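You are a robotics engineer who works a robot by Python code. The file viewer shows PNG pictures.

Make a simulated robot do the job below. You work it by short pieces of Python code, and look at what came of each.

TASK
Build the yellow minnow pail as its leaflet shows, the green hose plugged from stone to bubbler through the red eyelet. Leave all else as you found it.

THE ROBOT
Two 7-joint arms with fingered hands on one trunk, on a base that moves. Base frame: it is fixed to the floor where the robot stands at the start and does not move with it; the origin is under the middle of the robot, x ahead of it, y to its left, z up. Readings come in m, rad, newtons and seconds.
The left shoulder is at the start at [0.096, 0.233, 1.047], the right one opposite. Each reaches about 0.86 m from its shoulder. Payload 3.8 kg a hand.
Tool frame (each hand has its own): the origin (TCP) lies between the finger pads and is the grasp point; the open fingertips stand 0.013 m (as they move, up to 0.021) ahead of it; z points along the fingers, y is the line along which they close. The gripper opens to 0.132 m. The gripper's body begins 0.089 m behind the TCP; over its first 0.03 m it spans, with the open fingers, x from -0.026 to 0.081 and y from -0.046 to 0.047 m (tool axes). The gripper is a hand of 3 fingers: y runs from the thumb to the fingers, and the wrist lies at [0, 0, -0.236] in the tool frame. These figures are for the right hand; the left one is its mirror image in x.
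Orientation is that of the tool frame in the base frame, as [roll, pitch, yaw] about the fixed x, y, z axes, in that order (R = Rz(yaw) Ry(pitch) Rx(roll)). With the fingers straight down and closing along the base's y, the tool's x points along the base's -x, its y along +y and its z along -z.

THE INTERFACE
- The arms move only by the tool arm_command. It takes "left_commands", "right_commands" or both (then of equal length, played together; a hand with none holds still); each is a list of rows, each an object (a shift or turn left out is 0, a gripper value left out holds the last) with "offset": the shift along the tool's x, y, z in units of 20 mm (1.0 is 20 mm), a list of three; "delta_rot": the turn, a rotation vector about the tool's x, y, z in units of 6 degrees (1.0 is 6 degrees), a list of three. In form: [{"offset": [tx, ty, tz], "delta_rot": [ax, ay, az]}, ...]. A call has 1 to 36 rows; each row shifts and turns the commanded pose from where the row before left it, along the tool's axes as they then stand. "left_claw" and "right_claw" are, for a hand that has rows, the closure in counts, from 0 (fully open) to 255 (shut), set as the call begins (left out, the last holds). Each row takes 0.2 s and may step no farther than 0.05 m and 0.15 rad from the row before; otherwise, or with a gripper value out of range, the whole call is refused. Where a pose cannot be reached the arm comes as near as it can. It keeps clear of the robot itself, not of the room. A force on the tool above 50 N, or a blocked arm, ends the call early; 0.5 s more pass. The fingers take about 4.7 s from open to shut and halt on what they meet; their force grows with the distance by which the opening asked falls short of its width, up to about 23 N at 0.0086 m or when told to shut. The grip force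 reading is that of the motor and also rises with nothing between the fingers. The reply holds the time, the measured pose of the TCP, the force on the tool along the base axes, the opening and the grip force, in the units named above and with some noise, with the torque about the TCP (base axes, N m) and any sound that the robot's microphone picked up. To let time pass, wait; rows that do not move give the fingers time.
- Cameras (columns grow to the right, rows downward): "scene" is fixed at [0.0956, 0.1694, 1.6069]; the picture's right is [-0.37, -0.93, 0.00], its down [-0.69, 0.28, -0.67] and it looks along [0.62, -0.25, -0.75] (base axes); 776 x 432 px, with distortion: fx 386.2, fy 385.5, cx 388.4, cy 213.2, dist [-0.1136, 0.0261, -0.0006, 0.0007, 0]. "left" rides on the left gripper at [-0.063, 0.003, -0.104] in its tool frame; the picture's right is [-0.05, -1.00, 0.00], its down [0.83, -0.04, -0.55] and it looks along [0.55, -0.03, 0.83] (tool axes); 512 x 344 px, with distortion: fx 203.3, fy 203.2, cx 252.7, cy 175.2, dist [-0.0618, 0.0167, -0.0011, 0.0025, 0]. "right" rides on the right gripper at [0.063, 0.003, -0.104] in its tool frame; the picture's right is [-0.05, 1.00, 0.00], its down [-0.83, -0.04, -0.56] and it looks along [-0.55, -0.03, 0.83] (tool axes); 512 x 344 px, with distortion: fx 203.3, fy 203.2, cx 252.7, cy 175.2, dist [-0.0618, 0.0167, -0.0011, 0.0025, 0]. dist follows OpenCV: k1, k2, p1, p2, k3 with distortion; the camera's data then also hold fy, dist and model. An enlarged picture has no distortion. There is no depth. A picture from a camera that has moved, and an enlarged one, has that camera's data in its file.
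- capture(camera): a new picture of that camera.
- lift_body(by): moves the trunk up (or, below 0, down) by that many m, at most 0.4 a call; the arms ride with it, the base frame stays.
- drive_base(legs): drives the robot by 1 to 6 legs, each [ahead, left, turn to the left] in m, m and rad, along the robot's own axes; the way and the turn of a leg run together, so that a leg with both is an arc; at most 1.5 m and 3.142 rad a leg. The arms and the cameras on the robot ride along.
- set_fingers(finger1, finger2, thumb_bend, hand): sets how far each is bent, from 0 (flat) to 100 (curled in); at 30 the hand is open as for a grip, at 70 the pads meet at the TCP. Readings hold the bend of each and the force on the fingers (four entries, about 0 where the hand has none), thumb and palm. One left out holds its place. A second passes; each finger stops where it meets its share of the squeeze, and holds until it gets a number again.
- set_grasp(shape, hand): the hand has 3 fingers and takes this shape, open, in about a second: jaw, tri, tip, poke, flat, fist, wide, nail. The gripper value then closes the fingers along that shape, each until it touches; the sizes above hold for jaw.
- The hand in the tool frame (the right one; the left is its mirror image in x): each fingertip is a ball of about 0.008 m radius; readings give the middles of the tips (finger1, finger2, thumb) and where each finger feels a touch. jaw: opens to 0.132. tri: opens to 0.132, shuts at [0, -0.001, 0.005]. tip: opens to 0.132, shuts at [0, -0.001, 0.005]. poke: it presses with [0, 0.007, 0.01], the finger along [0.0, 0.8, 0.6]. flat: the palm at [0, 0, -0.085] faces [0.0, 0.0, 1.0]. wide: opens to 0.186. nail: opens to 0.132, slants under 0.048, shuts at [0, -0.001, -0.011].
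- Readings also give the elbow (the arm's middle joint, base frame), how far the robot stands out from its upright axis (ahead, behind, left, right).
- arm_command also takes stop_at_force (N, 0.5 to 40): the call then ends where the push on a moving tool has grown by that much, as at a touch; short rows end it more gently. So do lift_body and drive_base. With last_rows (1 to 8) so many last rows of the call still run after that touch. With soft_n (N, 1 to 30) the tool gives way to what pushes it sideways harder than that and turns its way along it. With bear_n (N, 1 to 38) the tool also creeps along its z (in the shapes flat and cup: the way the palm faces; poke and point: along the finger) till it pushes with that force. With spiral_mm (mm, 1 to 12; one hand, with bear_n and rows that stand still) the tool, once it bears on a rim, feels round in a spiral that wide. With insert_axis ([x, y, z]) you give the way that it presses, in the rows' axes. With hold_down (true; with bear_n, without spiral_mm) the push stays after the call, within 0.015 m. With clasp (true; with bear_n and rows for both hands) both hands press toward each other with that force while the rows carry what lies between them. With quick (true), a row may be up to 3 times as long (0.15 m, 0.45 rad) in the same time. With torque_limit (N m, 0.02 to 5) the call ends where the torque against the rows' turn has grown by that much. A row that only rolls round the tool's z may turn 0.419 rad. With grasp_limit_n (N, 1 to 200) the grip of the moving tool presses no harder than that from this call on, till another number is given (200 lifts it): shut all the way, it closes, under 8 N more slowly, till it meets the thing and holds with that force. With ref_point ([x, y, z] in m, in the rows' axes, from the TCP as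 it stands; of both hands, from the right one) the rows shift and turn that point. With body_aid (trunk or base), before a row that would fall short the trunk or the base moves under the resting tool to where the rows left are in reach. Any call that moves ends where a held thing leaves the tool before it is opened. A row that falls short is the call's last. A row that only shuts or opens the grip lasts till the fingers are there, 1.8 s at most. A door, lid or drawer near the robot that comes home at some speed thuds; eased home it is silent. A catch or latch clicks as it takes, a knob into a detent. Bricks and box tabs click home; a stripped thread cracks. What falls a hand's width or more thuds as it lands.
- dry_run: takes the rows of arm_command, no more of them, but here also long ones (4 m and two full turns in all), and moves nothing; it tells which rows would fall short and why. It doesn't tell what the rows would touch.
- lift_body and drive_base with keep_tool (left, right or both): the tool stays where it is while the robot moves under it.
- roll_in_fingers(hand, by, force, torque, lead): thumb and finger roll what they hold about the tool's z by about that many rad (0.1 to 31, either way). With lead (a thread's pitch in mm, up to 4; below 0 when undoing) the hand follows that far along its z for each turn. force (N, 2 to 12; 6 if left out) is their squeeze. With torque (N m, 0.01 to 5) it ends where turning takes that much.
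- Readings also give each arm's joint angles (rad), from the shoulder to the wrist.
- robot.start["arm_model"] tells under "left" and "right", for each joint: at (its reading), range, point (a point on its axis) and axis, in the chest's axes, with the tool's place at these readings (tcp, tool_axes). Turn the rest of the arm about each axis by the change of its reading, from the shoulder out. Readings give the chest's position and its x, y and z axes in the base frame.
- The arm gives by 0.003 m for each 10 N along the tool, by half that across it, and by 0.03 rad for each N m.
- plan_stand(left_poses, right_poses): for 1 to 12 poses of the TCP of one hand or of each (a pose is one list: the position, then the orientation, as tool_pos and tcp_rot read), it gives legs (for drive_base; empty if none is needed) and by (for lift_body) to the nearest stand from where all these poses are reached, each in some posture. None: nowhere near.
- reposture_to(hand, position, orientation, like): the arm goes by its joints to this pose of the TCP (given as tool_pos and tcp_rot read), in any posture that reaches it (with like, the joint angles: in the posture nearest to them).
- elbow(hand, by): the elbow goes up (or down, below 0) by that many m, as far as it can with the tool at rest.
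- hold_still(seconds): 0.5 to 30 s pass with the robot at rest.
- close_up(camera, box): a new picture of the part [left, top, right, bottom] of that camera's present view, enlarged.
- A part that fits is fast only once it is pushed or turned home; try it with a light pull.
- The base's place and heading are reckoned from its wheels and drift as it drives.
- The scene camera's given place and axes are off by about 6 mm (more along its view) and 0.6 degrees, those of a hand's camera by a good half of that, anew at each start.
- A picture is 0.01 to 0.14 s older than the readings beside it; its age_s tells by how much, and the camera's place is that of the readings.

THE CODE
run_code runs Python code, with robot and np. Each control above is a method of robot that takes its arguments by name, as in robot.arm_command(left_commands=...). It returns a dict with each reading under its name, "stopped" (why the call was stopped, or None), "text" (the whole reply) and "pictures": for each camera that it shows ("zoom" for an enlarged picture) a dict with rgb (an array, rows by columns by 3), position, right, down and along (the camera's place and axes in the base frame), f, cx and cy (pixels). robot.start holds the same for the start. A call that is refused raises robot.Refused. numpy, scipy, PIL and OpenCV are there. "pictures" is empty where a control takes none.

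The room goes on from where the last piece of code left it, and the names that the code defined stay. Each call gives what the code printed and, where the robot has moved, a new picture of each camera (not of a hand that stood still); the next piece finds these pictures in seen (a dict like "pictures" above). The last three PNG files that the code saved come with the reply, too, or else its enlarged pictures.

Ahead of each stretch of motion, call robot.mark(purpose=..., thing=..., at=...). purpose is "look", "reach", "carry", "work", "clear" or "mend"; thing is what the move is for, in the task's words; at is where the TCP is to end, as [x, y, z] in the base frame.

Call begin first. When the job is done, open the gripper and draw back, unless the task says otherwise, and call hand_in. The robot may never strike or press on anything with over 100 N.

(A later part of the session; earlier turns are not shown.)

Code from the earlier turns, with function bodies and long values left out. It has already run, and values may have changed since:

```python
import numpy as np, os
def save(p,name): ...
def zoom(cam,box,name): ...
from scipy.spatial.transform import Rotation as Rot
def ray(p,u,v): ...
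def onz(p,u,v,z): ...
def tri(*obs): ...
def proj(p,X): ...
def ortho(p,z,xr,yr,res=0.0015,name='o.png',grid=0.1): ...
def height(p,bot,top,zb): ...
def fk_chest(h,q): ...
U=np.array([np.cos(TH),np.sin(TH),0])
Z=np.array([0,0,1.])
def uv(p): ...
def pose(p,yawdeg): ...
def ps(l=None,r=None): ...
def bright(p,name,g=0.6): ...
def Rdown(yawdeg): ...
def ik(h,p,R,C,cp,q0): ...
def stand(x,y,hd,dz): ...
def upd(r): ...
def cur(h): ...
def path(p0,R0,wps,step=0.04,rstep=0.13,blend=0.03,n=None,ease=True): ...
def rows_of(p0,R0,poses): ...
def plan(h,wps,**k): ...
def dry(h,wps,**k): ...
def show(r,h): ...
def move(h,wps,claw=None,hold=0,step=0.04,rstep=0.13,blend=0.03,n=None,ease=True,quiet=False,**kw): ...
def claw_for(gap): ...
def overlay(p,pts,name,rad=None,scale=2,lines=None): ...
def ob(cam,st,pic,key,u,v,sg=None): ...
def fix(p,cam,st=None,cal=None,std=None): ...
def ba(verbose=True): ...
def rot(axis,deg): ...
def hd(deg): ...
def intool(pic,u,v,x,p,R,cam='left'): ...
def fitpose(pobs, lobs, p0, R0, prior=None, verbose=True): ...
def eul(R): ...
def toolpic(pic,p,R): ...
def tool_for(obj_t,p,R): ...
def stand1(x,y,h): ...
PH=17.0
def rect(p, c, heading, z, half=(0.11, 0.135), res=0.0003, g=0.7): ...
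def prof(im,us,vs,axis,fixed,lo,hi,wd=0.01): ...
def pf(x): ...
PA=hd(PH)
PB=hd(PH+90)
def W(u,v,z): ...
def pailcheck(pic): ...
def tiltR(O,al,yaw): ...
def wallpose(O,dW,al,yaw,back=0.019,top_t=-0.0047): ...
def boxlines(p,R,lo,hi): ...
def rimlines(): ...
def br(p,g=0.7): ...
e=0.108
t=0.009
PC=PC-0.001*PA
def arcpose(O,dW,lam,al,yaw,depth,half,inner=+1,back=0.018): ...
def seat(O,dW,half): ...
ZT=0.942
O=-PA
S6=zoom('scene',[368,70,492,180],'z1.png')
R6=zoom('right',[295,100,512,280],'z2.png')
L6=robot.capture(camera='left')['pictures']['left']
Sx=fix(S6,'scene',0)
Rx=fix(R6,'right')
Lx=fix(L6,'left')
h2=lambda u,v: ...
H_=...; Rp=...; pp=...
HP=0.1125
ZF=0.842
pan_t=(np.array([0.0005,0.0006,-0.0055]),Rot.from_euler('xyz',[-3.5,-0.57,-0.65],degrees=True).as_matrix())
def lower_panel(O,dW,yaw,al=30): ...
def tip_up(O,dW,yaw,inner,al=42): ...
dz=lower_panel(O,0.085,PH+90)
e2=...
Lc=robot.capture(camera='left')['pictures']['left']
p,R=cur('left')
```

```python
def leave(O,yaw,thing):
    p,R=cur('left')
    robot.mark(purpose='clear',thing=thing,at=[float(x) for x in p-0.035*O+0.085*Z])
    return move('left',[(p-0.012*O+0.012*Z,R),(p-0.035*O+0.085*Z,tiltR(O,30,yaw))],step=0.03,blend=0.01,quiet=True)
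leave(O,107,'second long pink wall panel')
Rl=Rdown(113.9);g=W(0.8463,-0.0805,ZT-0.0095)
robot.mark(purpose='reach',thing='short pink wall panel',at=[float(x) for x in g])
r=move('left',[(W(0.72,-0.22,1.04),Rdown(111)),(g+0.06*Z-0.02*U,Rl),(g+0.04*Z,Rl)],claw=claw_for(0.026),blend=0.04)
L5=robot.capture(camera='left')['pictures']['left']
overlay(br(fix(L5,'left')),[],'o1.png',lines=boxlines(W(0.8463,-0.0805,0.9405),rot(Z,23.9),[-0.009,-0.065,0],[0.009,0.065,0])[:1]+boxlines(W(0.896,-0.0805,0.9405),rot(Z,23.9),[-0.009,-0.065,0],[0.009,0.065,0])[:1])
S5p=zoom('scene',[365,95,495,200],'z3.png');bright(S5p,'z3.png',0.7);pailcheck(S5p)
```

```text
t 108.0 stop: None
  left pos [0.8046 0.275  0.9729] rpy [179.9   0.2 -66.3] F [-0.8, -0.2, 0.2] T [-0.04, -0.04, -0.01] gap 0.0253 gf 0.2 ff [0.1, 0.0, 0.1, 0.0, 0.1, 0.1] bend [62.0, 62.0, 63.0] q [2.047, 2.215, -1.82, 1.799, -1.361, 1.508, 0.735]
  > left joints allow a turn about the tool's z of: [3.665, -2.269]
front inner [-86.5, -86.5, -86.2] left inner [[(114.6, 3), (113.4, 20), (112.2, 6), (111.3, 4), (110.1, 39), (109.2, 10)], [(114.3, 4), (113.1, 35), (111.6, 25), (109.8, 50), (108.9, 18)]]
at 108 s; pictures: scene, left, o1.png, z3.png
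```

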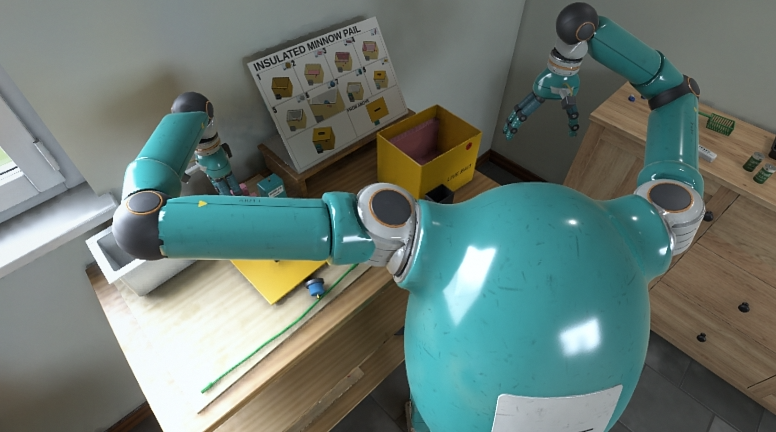

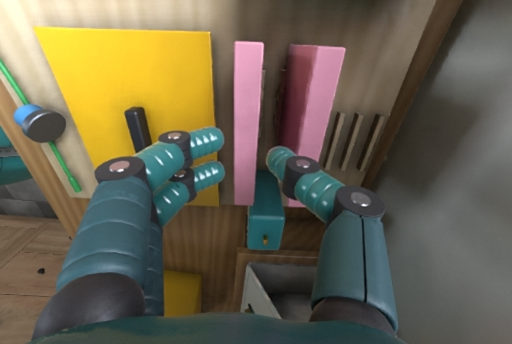

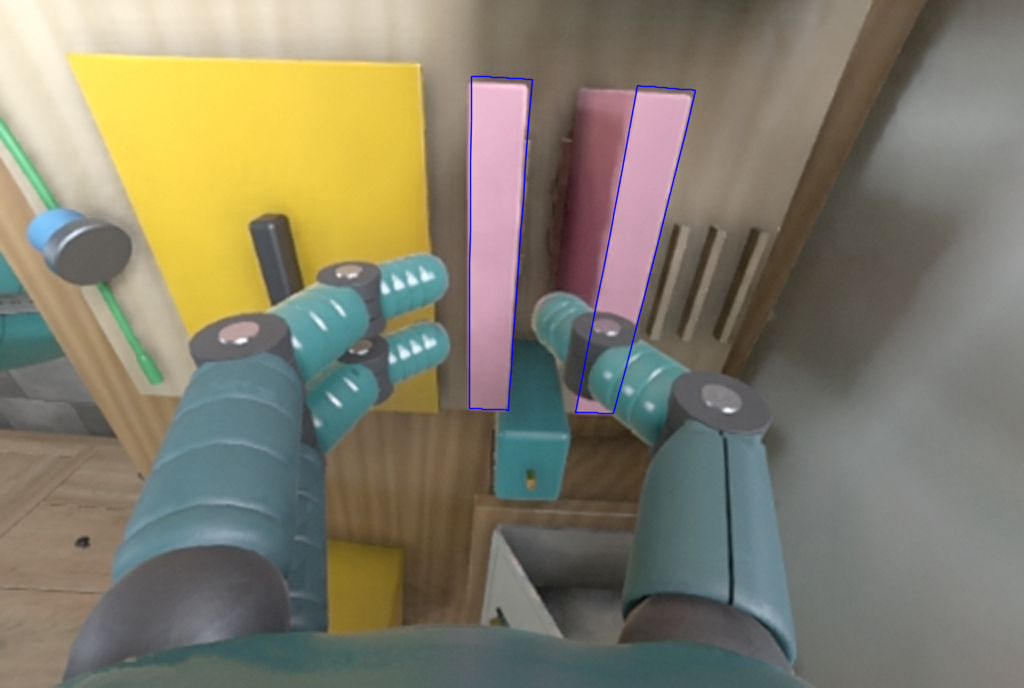

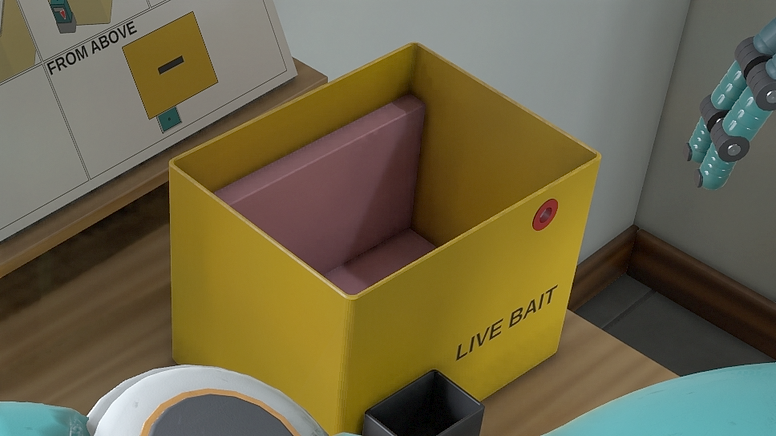

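```python
PC=PC-0.0014*PA
L_st=zoom('left',[0,85,100,200],'z3.png');L_bub=robot.close_up(camera='left',box=[225,160,310,260])['pictures']['zoom'];L5s=L5
def grip_short(u,v):
    global pan_t
    g=W(u,v,ZT-0.0105)
    r=move('left',[(g,Rdown(114.0))],step=0.012,stop_at_force=4,quiet=True);print(r['stopped'])
    r=move('left',[],claw=255,hold=3,grasp_limit_n=10)
    p,R=cur('left')
    pan_t=(R.T@(W(u,v,0.940)-p)*[1,0,1],Rot.from_euler('xyz',[0,-0.55,-0.65],degrees=True).as_matrix());print(pan_t[0],eul(R.T@Rdown(114)))
def carry_short(O):
    p,R=cur('left')
    ptop,Rw,c0=wallpose(O,0.11,30,PH,top_t=0,back=0.0185)
    pw,Rt=tool_for(pan_t,ptop,Rw)
    hov=pw+(PC[2]-0.022-ZF)*Z-0.011*O
    wps=[(p+0.125*Z,R),(W(0.74,-0.2,1.105),tiltR(O,8,88)),(W(0.67,-0.38,1.125),tiltR(O,18,52)),(hov+0.055*Z,Rt),(hov,Rt)]
    d=dry('left',wps)
    if 'every row' in d['text']:
        robot.mark(purpose='carry',thing='short pink wall panel',at=[float(x) for x in pw])
        return move('left',wps,step=0.035,blend=0.02)
def look_short():
    global S6,R6,L6
    p,R=cur('left')
    S6=zoom('scene',[368,70,492,180],'z1.png');R6=zoom('right',[295,100,512,280],'z2.png');L6=robot.capture(camera='left')['pictures']['left']
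    Ls=boxlines(p+R@pan_t[0],R@pan_t[1],[-0.065,-0.009,0],[0.065,0.009,HP])
    overlay(br(fix(S6,'scene',0)),[],'z1.png',lines=Ls+seat(PA,0.085,0.108)[1:2],scale=2);overlay(br(fix(R6,'right')),[],'z2.png',lines=Ls)
    overlay(br(fix(L6,'left')),[],'z3.png',lines=seat(PA,0.085,0.108)[:1]+seat(-PA,0.085,0.108)[:2]+Ls[:1])
grip_short(0.846,-0.0812)
O=-PB;r=carry_short(O);look_short()
```

```text
None
t 111.7 stop: None
  left pos [0.8052 0.272  0.9325] rpy [-179.7   -0.1  -65.7] F [-0.4, -0.4, -1.0] T [0.01, -0.01, 0.02] gap 0.0126 gf 9.6 ff [5.4, 4.1, 0.1, 0.0, 9.4, 0.0] bend [65.0, 65.0, 67.0] q [1.988, 2.197, -1.902, 1.826, -1.374, 1.356, 0.752]
  > left_touch: [[-0.0115, 0.0102, 0.0051], [0.0119, 0.0096, 0.0049], [-0.0009, -0.0075, 0.0047]]
  > left joints allow a turn about the tool's z of: [3.665, -2.269]
[-0.0008 -0.     -0.0075] [-0.26 -0.06  0.28]
every row is in reach
left fingertips at the last pose, as now bent (base frame): [[0.847, -0.279, 1.055], [0.823, -0.284, 1.055], [0.842, -0.306, 1.072]]
t 117.0 stop: None
  left pos [ 0.8382 -0.2921  1.0672] rpy [-150.2    0.1 -163.8] F [-0.1, -0.2, -0.5] T [0.01, 0.01, 0.01] gap 0.0127 gf 9.9 ff [5.6, 4.5, 0.1, 0.0, 10.1, 0.0] bend [66.0, 65.0, 67.0] q [2.14, 1.164, -1.499, 1.827, -1.295, 1.019, 0.19]
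  > left_touch: [[-0.0111, 0.0084, 0.0052], [0.0115, 0.0102, 0.0048], [-0.0004, -0.0081, 0.0048]]
  > left joints allow a turn about the tool's z of: [3.142, -3.491]
at 117 s; pictures: scene, left, z1.png, z2.png, z3.png
```

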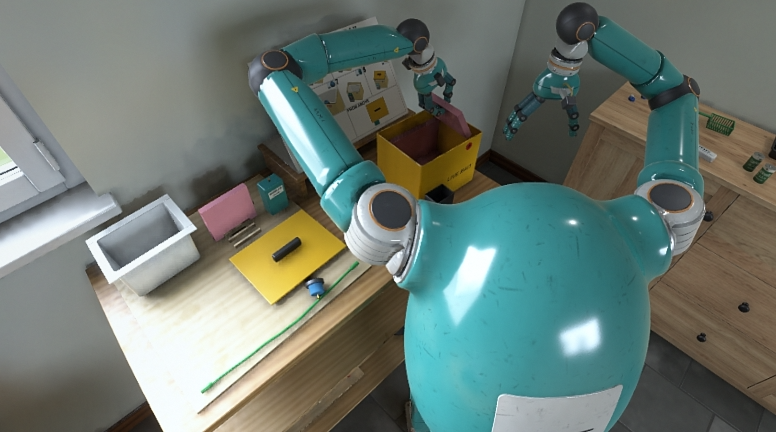

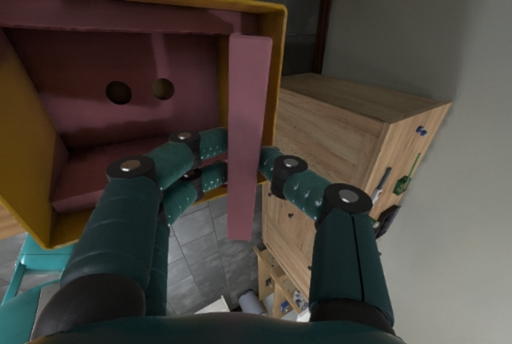

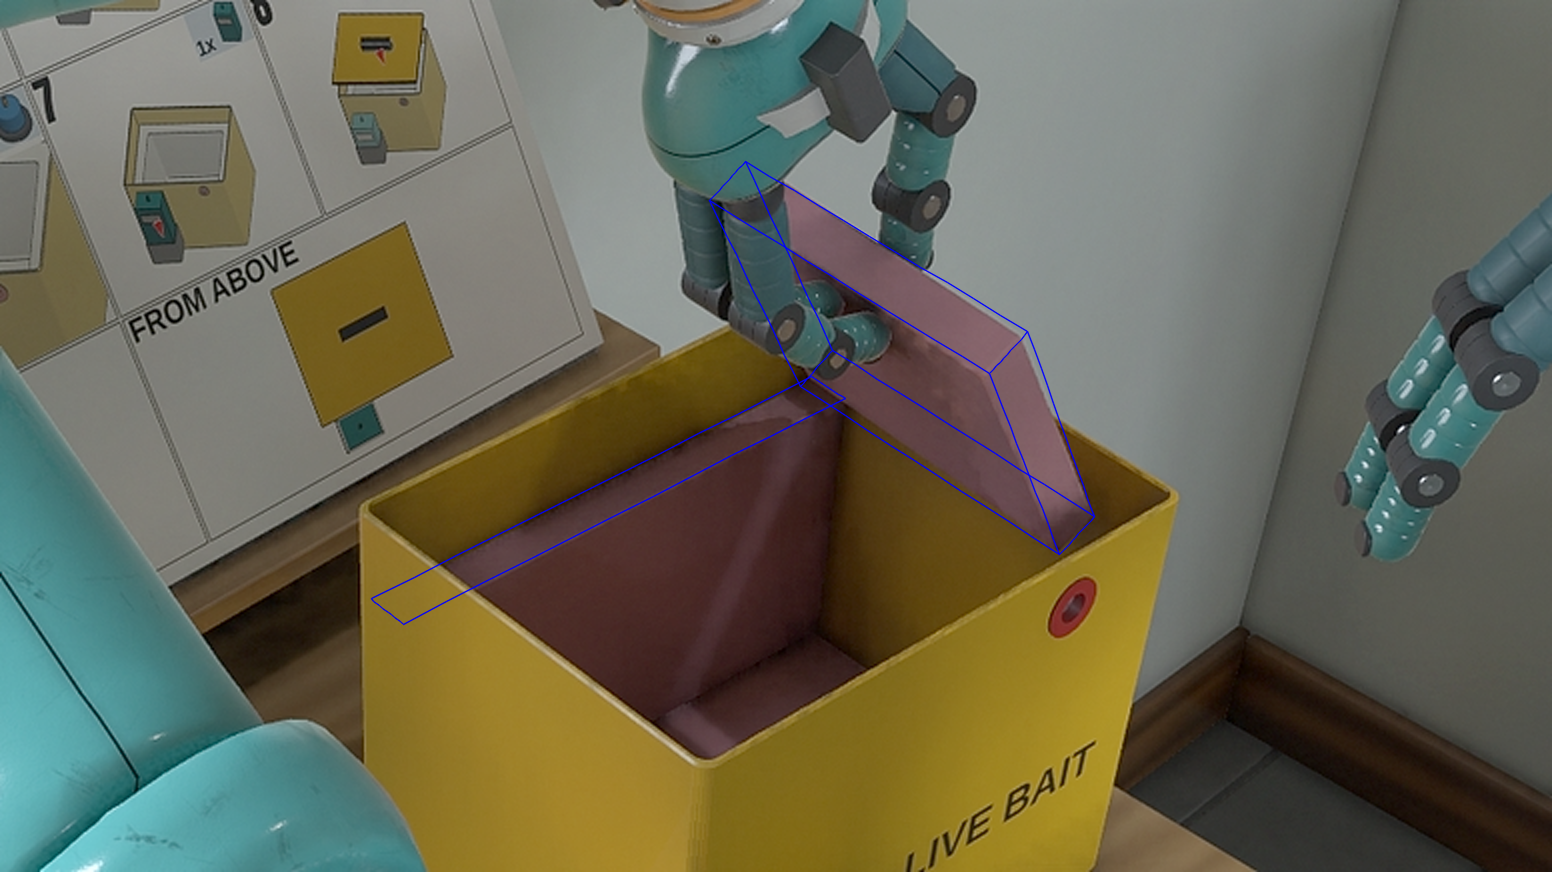

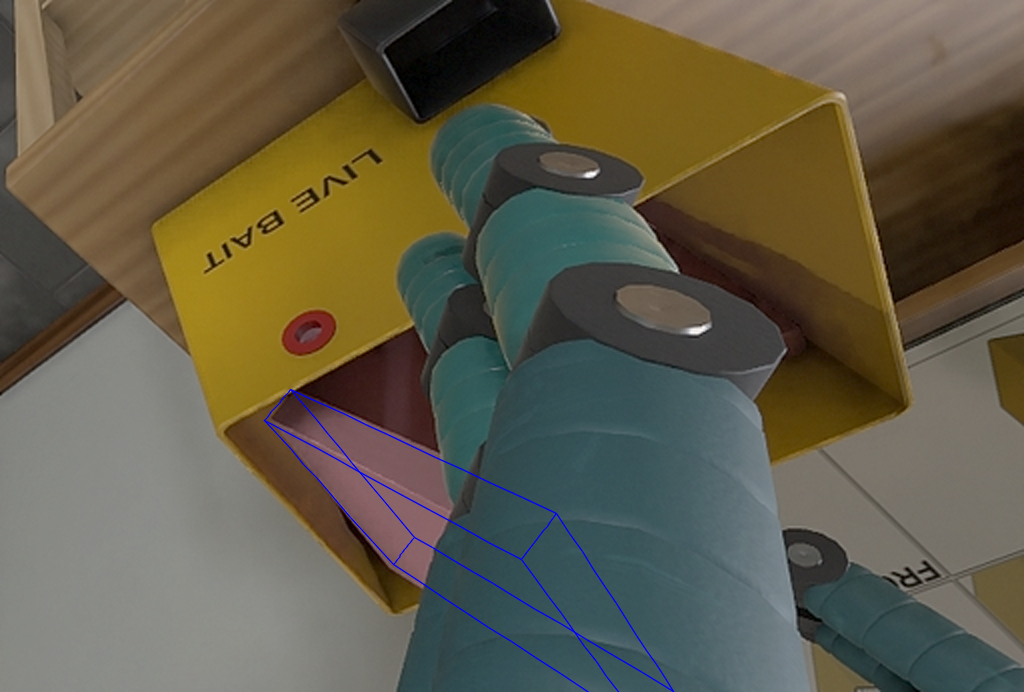

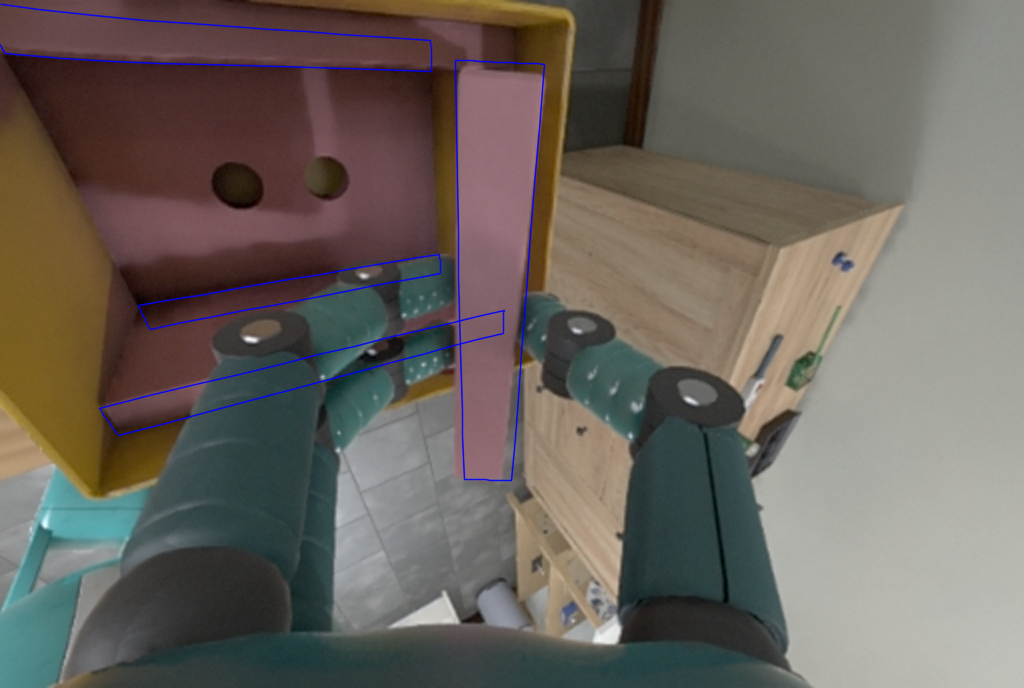

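```python
p,R=cur('left');e=0.0645;H_=HP
Sx=fix(S6,'scene',0);Rx=fix(R6,'right');Lx=fix(L6,'left')
pp,Rp=fitpose([(Sx,[e,t,0],*h2(990,373)),(Sx,[e,-t,0],*h2(1021,334)),(Sx,[e,t,H_],*h2(1060,554)),(Sx,[e,-t,H_],*h2(1094,517)),(Rx,[e,-t,H_],*h2(270,417)),(Rx,[-e,-t,H_],*h2(396,563)),(Lx,[-e,t,0],*h2(459,67)),(Lx,[-e,-t,0],*h2(541,71)),(Lx,[e,t,0],*h2(455,478)),(Lx,[e,-t,0],*h2(503,480))],[],p+R@pan_t[0],R@pan_t[1])
print(R.T@(pp-p),eul(R.T@Rp))
for m in([-e,t,H_],[e,t,H_],[-e,t,0],[e,t,0]):print(pf(pp+Rp@np.array(m)))
pan_t=(R.T@(pp-p),R.T@Rp)
def lower_short(O,al=30):
    ptop,Rw,c0=wallpose(O,0.11,al,PH,top_t=0,back=0.0185)
    pw,Rt=tool_for(pan_t,ptop,Rw)
    r=move('left',[(pw+0.125*Z-0.010*O,Rt),(pw+0.02*Z,Rt),(pw-0.005*Z,Rt)],step=0.01,blend=0.003,stop_at_force=2.0)
    p,R=cur('left');dz=(p-pw)[2];print('off',pf(p)-pf(pw));return dz
dz=lower_short(O)
if abs(dz)<0.0045:
    e2,r=tip_up(O,0.11,PH,1)
Lc=robot.capture(camera='left')['pictures']['left'];overlay(br(fix(Lc,'left')),[],'o1.png',lines=seat(O,0.11,0.065))
```

```text
res mm [-1.4 -0.6 -1.3  0.3 -0.3  0.6 -1.  -0.5 -0.8 -0.7 -0.2 -0.5  0.6  0.3  0.6  0.7  0.2  1.2 -1.4 -0.1 -0.2 -0.1  0.1 -0.1  1.2 -1.1 -0.6  1.2 -1.  -0.4]
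[-0.0003  0.0013 -0.0083] [ 0.3  -0.43 -0.01]
[ 0.0648 -0.0806 -0.0218]
[-0.0642 -0.0793 -0.0227]
[ 0.0647 -0.0241  0.0755]
[-0.0643 -0.0228  0.0746]
t 123.2 stop: stopped in row 15 (left hand): the force on the tool changed by as much as was asked; the commanded pose now lies on the row's line, as far along as the tool got
  left pos [ 0.8407 -0.3025  0.9354] rpy [-150.    -0.7 -163.3] F [0.1, -0.1, 1.1] T [-0.02, -0.02, 0.04] gap 0.0134 gf 10.0 ff [5.6, 5.0, 0.0, 0.0, 11.2, 0.0] bend [66.0, 66.0, 67.0] q [1.936, 1.073, -1.613, 1.859, -1.564, 0.787, 0.314]
  > left_touch: [[-0.0109, 0.0092, 0.0056], [0.0122, 0.0088, 0.0037], [0.0002, -0.0092, 0.0045]]
  > left joints allow a turn about the tool's z of: [3.316, -2.618]
  > stopped in row 15 (left hand): the force on the tool changed by as much as was asked; the commanded pose now lies on the row's line, as far along as the tool got
off [-0.0006  0.0011 -0.0019]
t 126.3 stop: None
  left pos [ 0.8499 -0.3281  0.9633] rpy [-138.2   -0.1 -162.9] F [-0.5, 0.9, -0.5] T [-0.02, 0.0, -0.01] gap 0.0237 gf 0.1 ff [0.1, 0.0, 0.0, 0.0, 0.0, 0.1] bend [62.0, 62.0, 63.0] q [1.897, 1.107, -1.571, 1.904, -1.735, 0.623, 0.433]
  > left joints allow a turn about the tool's z of: [3.491, -2.618]
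at 126 s; pictures: scene, left, o1.png
```

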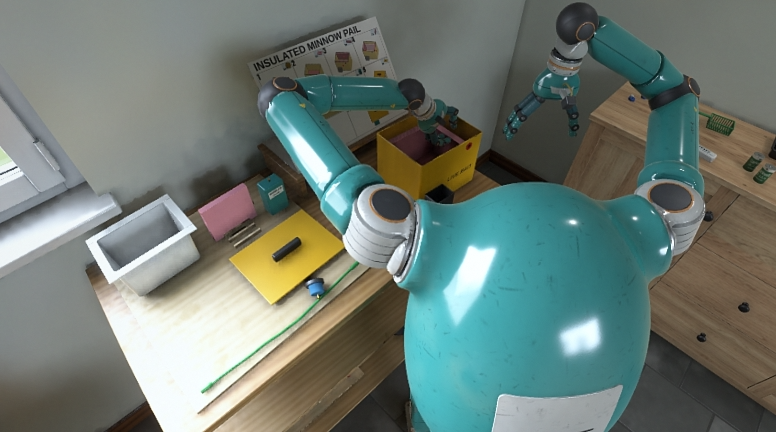

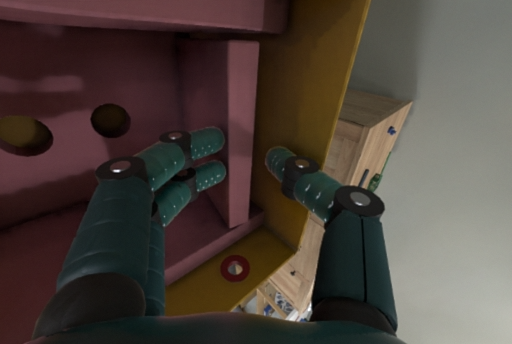

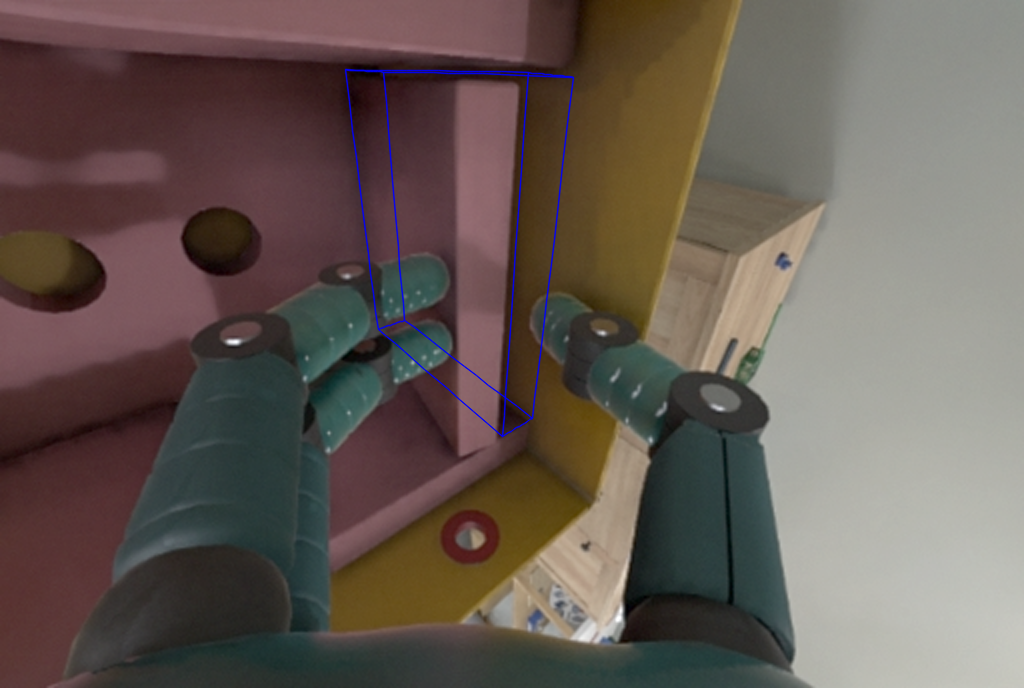

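```python
r=move('left',[e2],claw=claw_for(0.011),step=0.003,stop_at_force=2)
Lc=robot.capture(camera='left')['pictures']['left'];overlay(br(fix(Lc,'left')),[],'o1.png',lines=seat(O,0.11,0.065))
L_eye=robot.close_up(camera='left',box=[180,235,270,305])['pictures']['zoom']
leave(O,PH,'short pink wall panel')
Rl=Rdown(113.9);g=W(0.8955,-0.0812,ZT-0.0095)
robot.mark(purpose='reach',thing='second short pink wall panel',at=[float(x) for x in g])
r=move('left',[(W(0.67,-0.40,1.05),tiltR(O,15,55)),(W(0.74,-0.2,1.04),Rdown(92)),(g+0.06*Z-0.02*U,Rl),(g+0.04*Z,Rl)],claw=claw_for(0.027),blend=0.04)
L5=robot.capture(camera='left')['pictures']['left']
overlay(br(fix(L5,'left')),[],'o2.png',lines=boxlines(W(0.8955,-0.0812,0.9405),rot(Z,23.9),[-0.009,-0.0645,0],[0.009,0.0645,0])[:1])
S5p=zoom('scene',[365,95,495,200],'z3.png');bright(S5p,'z3.png',0.7);pailcheck(S5p)
```

```text
t 128.0 stop: None
  left pos [ 0.855  -0.3404  0.9592] rpy [-138.     0.3 -162.9] F [-0.1, -0.5, -0.9] T [0.0, 0.05, 0.02] gap 0.0118 gf 0.0 ff [0.0, 0.1, 0.0, 0.0, 0.0, 0.0] bend [67.0, 67.0, 66.0] q [1.89, 1.07, -1.567, 1.869, -1.752, 0.621, 0.44]
  > left joints allow a turn about the tool's z of: [3.491, -2.618]
t 133.4 stop: None
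  left pos [0.8518 0.2933 0.9727] rpy [179.8   0.1 -66.1] F [0.5, -0.7, -0.5] T [-0.03, 0.03, 0.04] gap 0.029 gf 0.0 ff [0.0, 0.0, 0.0, 0.0, 0.1, 0.0] bend [62.0, 62.0, 61.0] q [2.012, 2.075, -1.845, 1.567, -1.312, 1.473, 0.625]
  > left joints allow a turn about the tool's z of: [3.491, -2.269]
front inner [-85.3, -85.0, -84.7] left inner [[(114.6, 3), (113.4, 19), (112.2, 6), (111.3, 4), (110.1, 40), (109.2, 11)], [(114.3, 5), (113.1, 36), (111.6, 26), (109.8, 49), (108.9, 17)]]
at 133 s; pictures: scene, left, o1.png, o2.png, z3.png
```

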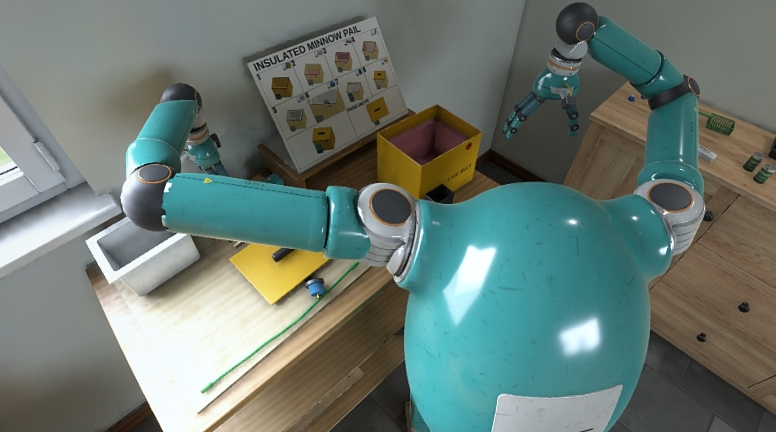

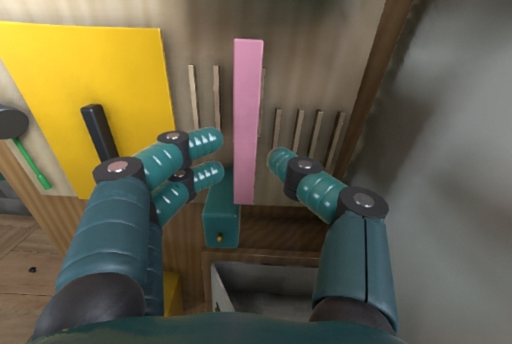

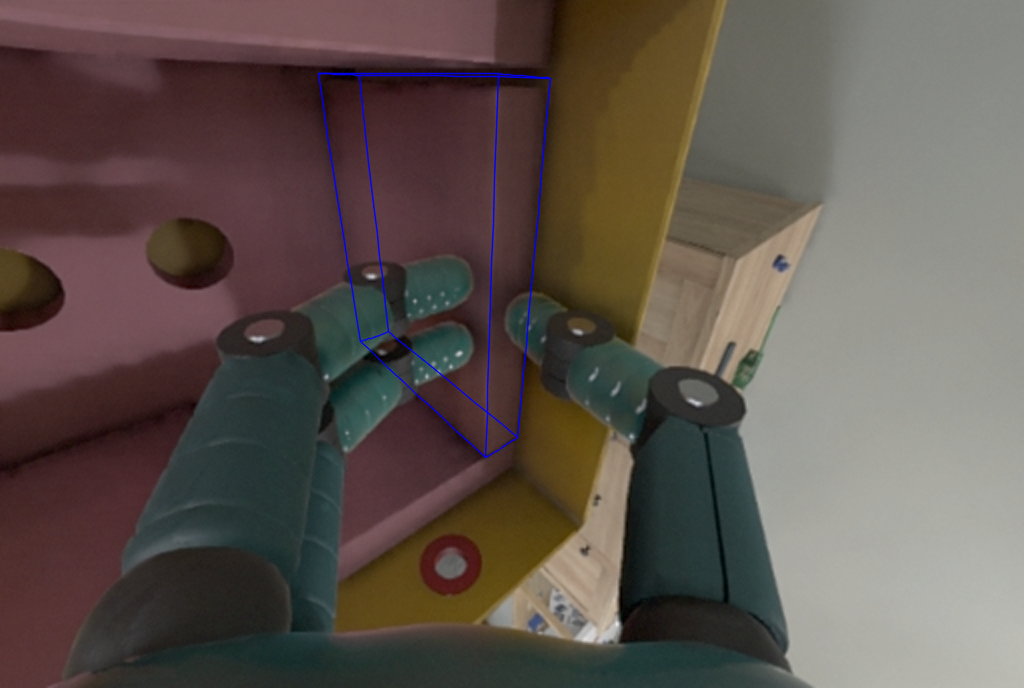

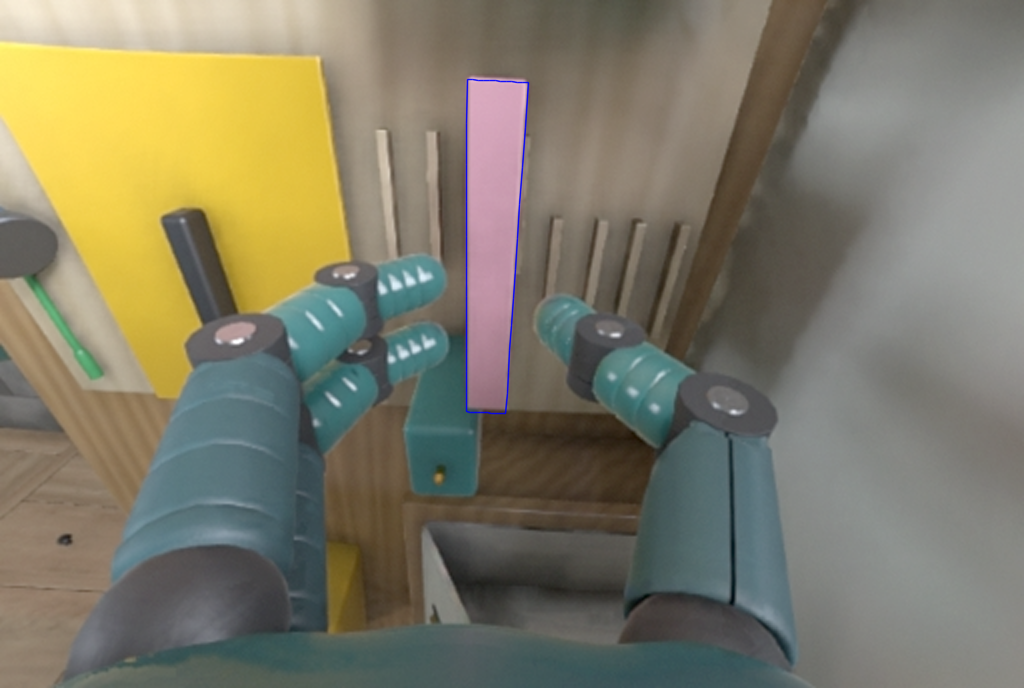

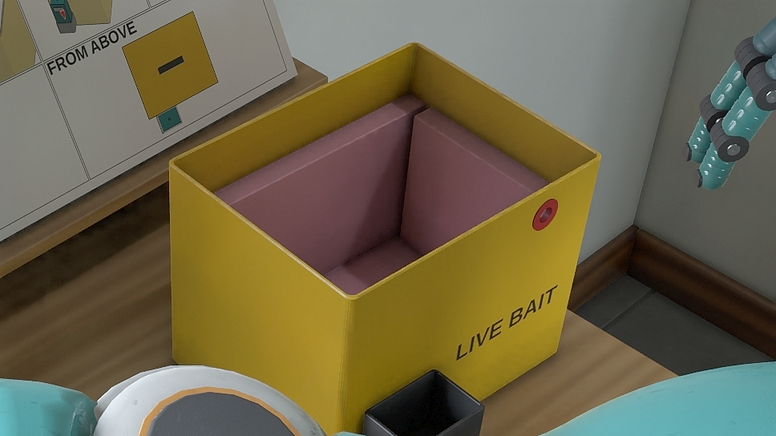

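```python
grip_short(0.8953,-0.0806)
pan_t=(pan_t[0],Rot.from_euler('xyz',[0,-0.45,-0.2],degrees=True).as_matrix())
O=PB;r=carry_short(O);look_short()
```

```text
None
t 137.1 stop: None
  left pos [0.8495 0.293  0.9334] rpy [-179.7   -0.1  -66. ] F [-0.2, -0.1, -0.7] T [0.0, 0.01, 0.02] gap 0.0169 gf 10.3 ff [3.8, 4.2, 0.0, 0.0, 8.0, 0.1] bend [67.0, 67.0, 64.0] q [1.944, 2.066, -1.909, 1.6, -1.3, 1.326, 0.627]
  > left_touch: [[-0.0128, 0.0074, 0.0054], [0.0113, 0.0077, 0.0051], [-0.0003, -0.0093, 0.0031]]
  > left joints allow a turn about the tool's z of: [3.491, -2.269]
[-0.0004 -0.     -0.0066] [-0.32 -0.11 -0.  ]
every row is in reach
left fingertips at the last pose, as now bent (base frame): [[0.823, -0.205, 1.07], [0.801, -0.212, 1.07], [0.82, -0.235, 1.057]]
t 142.2 stop: None
  left pos [ 0.8154 -0.2223  1.0676] rpy [ 150.    -0.7 -163.1] F [0.2, 1.1, 0.0] T [0.02, 0.01, 0.0] gap 0.0168 gf 9.6 ff [3.9, 4.2, 0.0, 0.1, 8.0, 0.0] bend [66.0, 67.0, 65.0] q [2.414, 0.583, -2.021, 1.136, -0.843, 1.869, -0.131]
  > left_touch: [[-0.012, 0.0083, 0.0047], [0.0108, 0.008, 0.0054], [-0.0001, -0.0106, 0.0033]]
  > left joints allow a turn about the tool's z of: [2.967, -3.316]
at 142 s; pictures: scene, left, z1.png, z2.png, z3.png
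```

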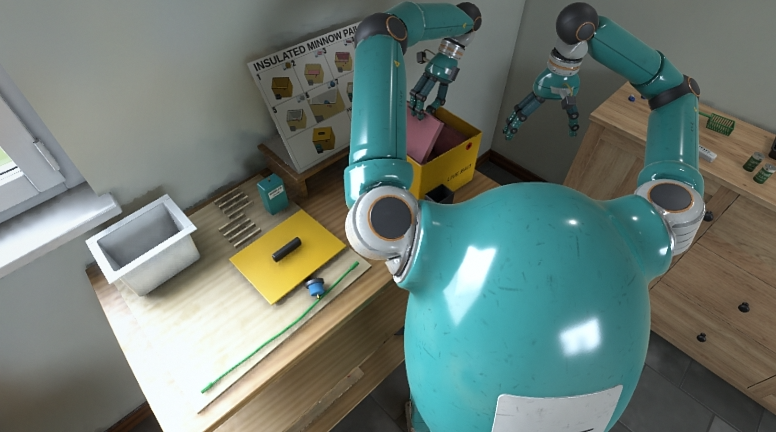

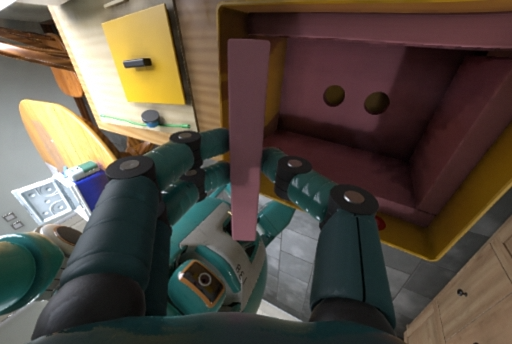

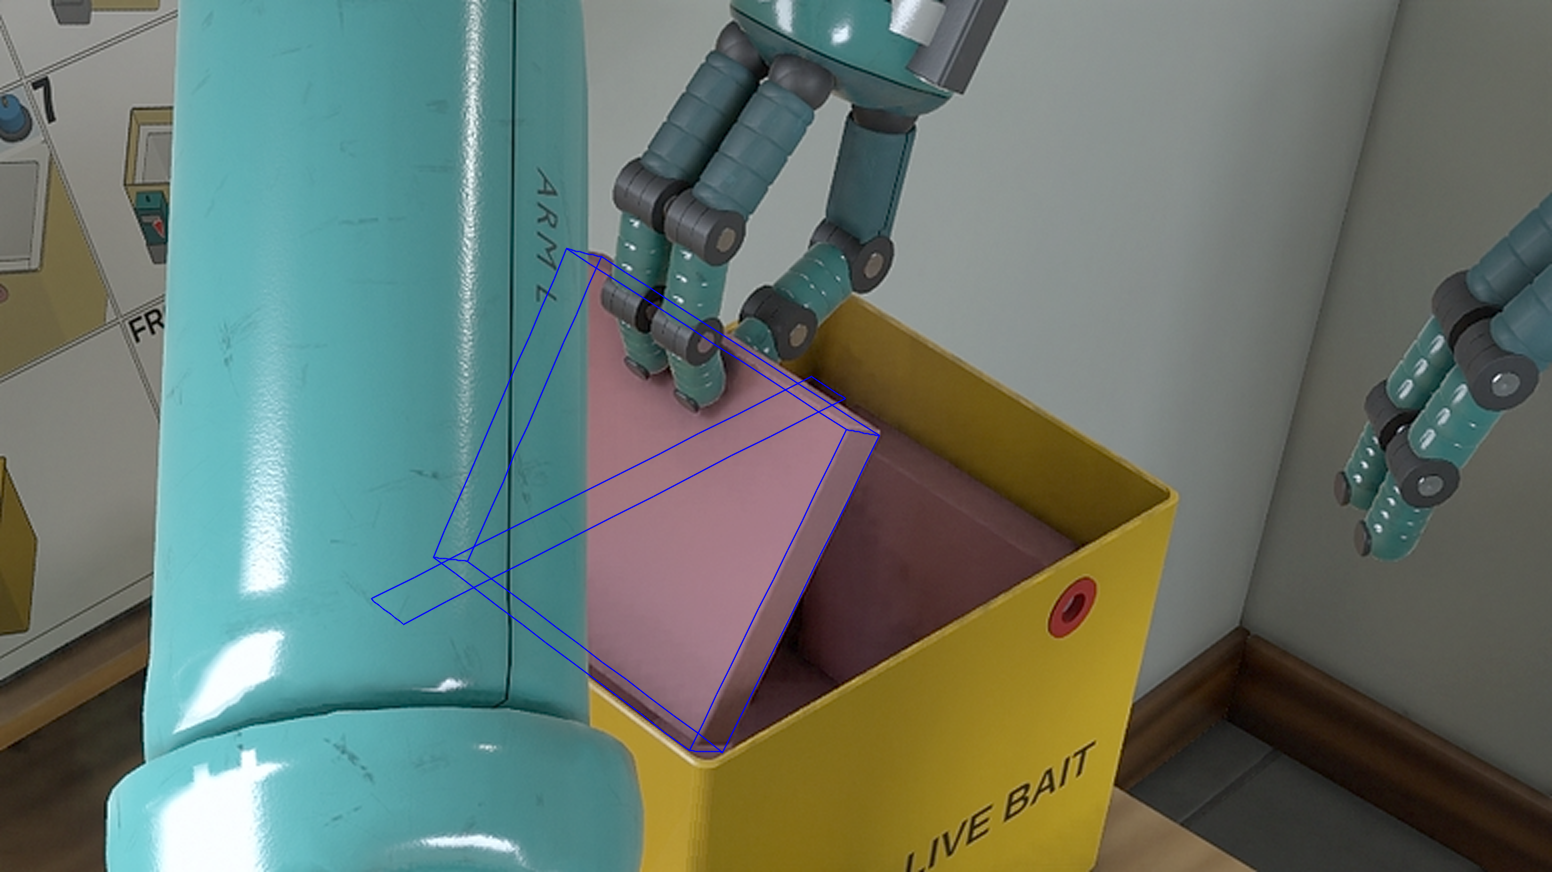

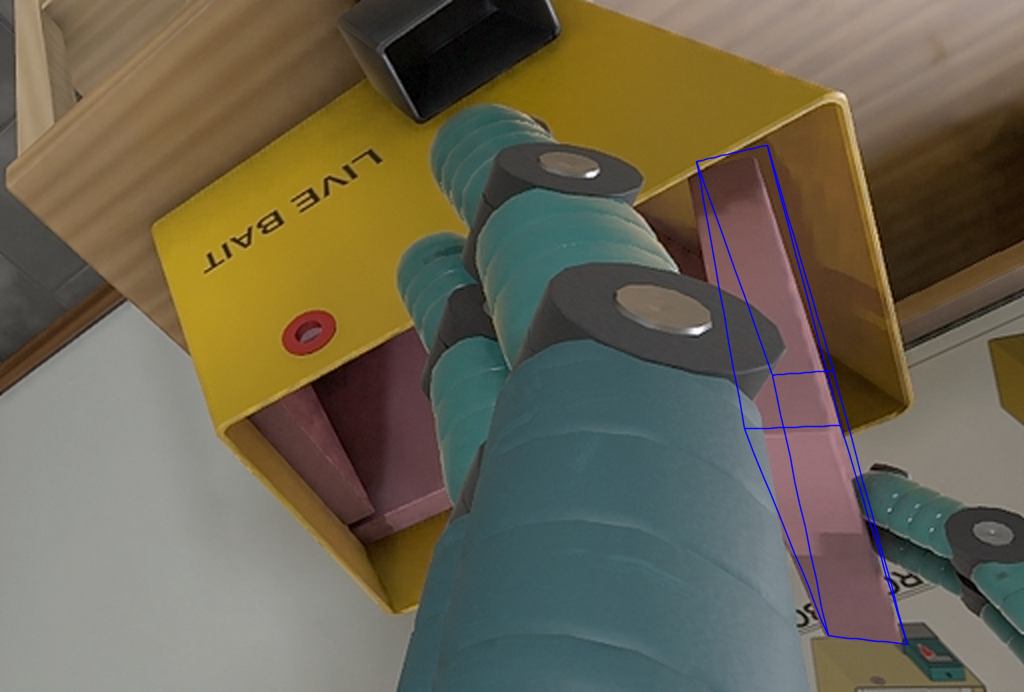

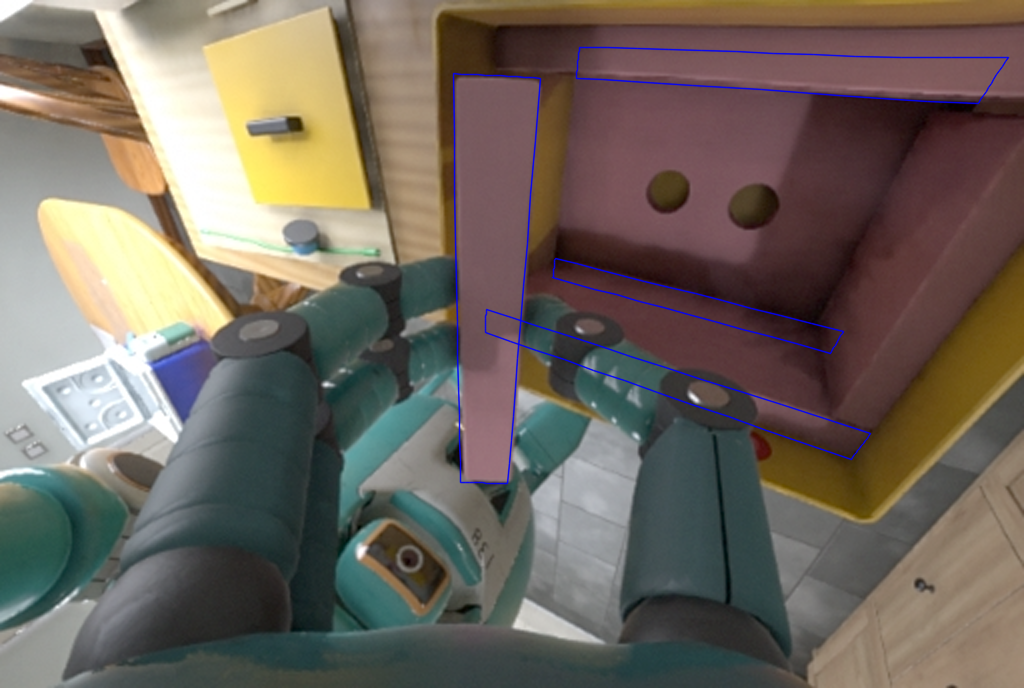

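```python
S_lin=zoom('scene',[80,190,205,300],'z2.png')
pan_t=(pan_t[0]+[0,0,-0.001],pan_t[1]@Rot.from_euler('x',0.8,degrees=True).as_matrix())
dz=lower_short(O)
if abs(dz)<0.0045:
    e2,r=tip_up(O,0.11,PH,-1)
Lc=robot.capture(camera='left')['pictures']['left'];overlay(br(fix(Lc,'left')),[],'o1.png',lines=seat(O,0.11,0.065))
```

```text
t 148.3 stop: stopped in row 15 (left hand): the force on the tool changed by as much as was asked; the commanded pose now lies on the row's line, as far along as the tool got
  left pos [ 0.8143 -0.2142  0.937 ] rpy [ 149.1   -0.6 -163. ] F [-1.1, 0.2, -0.1] T [0.04, 0.01, -0.02] gap 0.0168 gf 10.4 ff [3.7, 4.3, 0.0, 0.0, 7.9, 0.0] bend [67.0, 67.0, 65.0] q [2.238, 0.548, -2.079, 1.255, -0.92, 1.627, -0.045]
  > left_touch: [[-0.0118, 0.0085, 0.0059], [0.0112, 0.0079, 0.0054], [0.0003, -0.0106, 0.0035]]
  > left joints allow a turn about the tool's z of: [3.142, -3.142]
  > stopped in row 15 (left hand): the force on the tool changed by as much as was asked; the commanded pose now lies on the row's line, as far along as the tool got
off [-0.     -0.002  -0.0004]
t 151.7 stop: None
  left pos [ 0.8068 -0.1845  0.9605] rpy [ 138.2    0.3 -163.1] F [-0.6, -0.1, 0.8] T [0.01, -0.01, -0.02] gap 0.0252 gf 0.1 ff [0.1, 0.0, 0.0, 0.1, 0.1, 0.0] bend [63.0, 63.0, 62.0] q [2.25, 0.51, -2.117, 1.222, -0.908, 1.803, -0.058]
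  > left joints allow a turn about the tool's z of: [2.967, -3.142]
at 152 s; pictures: scene, left, z2.png, o1.png
```

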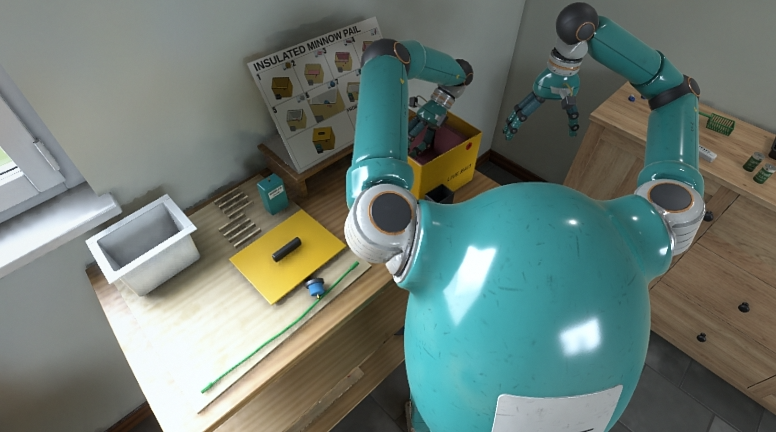

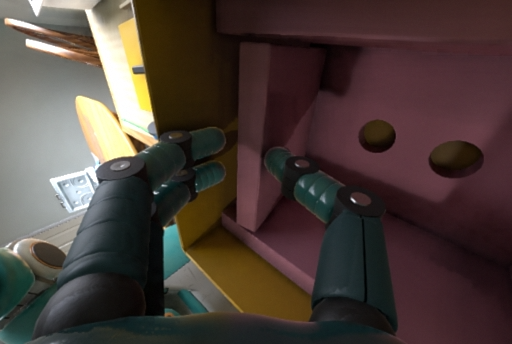

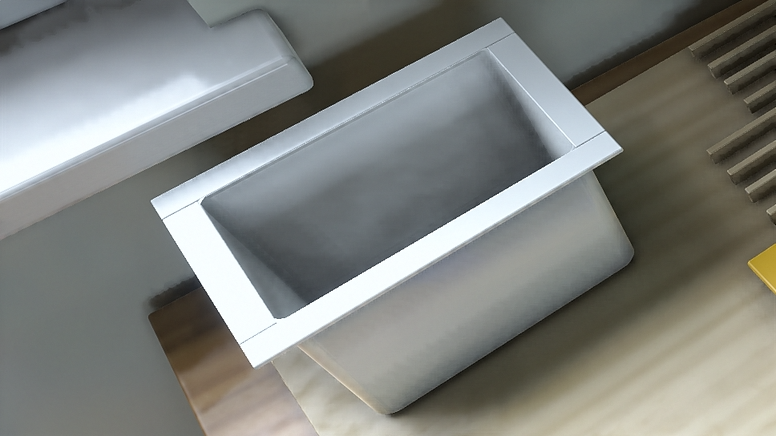

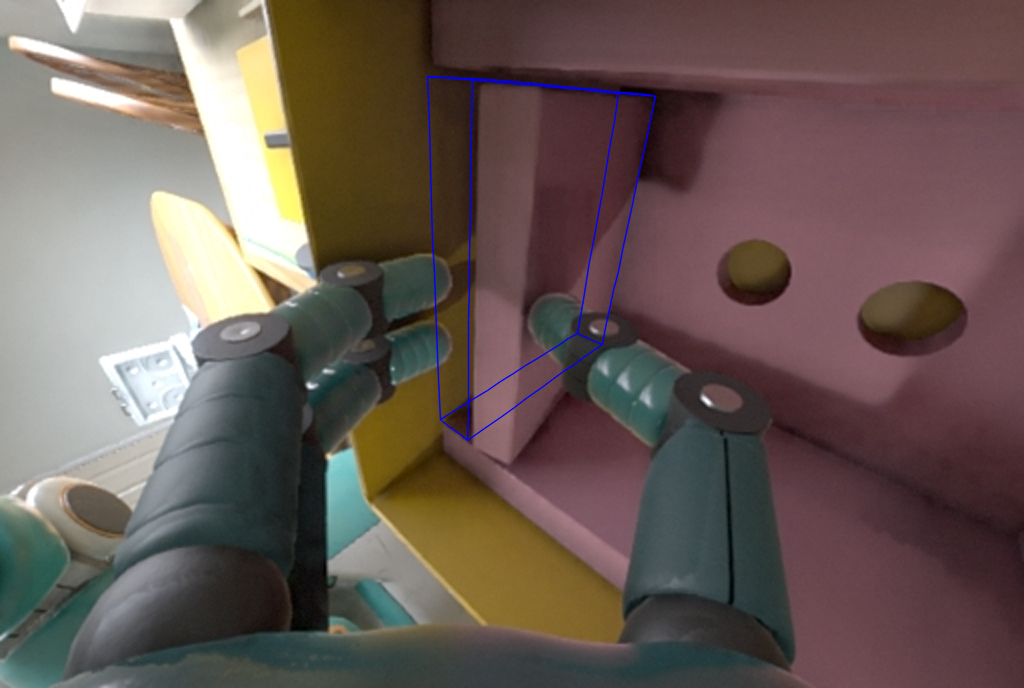

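```python
r=move('left',[arcpose(O,0.11,3.5,42,PH,0.006,0.013,-1)],claw=claw_for(0.011),step=0.003,stop_at_force=2)
Lc=robot.capture(camera='left')['pictures']['left'];overlay(br(fix(Lc,'left')),[],'o1.png',lines=seat(O,0.11,0.065))
Sx=fix(S_lin,'scene',0)
for zt in(0.938,0.942):
    q=np.array([uv(onz(Sx,*a_,zt)) for a_ in [(150,201),(254,366),(623,150),(500,17)]]);print(zt,'flange',q[:,:2].round(4).tolist(),q.mean(0))
    q=np.array([uv(onz(Sx,*a_,zt)) for a_ in [(200,200),(278,322),(575,146),(486,47)]]);print(zt,'inner',q[:,:2].round(4).tolist())
print([uv(onz(Sx,*a_,0.827)) for a_ in [(390,418),(637,258)]])
print('sill',[uv(onz(Sx,*a_,z_)) for z_ in(0.9,0.95,1.0) for a_ in [(313,85),(265,10)]])
```

```text
t 153.2 stop: None
  left pos [ 0.8047 -0.1761  0.9586] rpy [ 137.9   -0.1 -163. ] F [0.1, 0.0, -0.2] T [0.01, 0.02, 0.02] gap 0.0113 gf 0.1 ff [0.0, 0.0, 0.0, 0.1, 0.1, 0.0] bend [67.0, 68.0, 67.0] q [2.253, 0.536, -2.121, 1.267, -0.908, 1.789, -0.047]
  > left joints allow a turn about the tool's z of: [2.967, -3.142]
0.938 flange [[1.0169, 0.2254], [0.8551, 0.2254], [0.8519, 0.0146], [1.017, 0.014]] [0.9352 0.1198 0.938 ]
0.938 inner [[0.9965, 0.2049], [0.8748, 0.2059], [0.876, 0.0331], [0.9969, 0.0327]]
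0.942 flange [[1.0118, 0.2247], [0.8509, 0.2248], [0.8477, 0.0152], [1.0119, 0.0146]] [0.9306 0.1198 0.942 ]
0.942 inner [[0.9915, 0.2044], [0.8706, 0.2054], [0.8717, 0.0336], [0.9919, 0.0332]]
[array([0.8721, 0.2003, 0.827 ]), array([0.8731, 0.0375, 0.827 ])]
sill [array([1.0934, 0.1233, 0.9   ]), array([1.1913, 0.1183, 0.9   ]), array([1.0274, 0.1229, 0.95  ]), array([1.1184, 0.1182, 0.95  ]), array([0.9614, 0.1224, 1.    ]), array([1.0455, 0.1181, 1.    ])]
at 153 s; pictures: scene, left, o1.png
```

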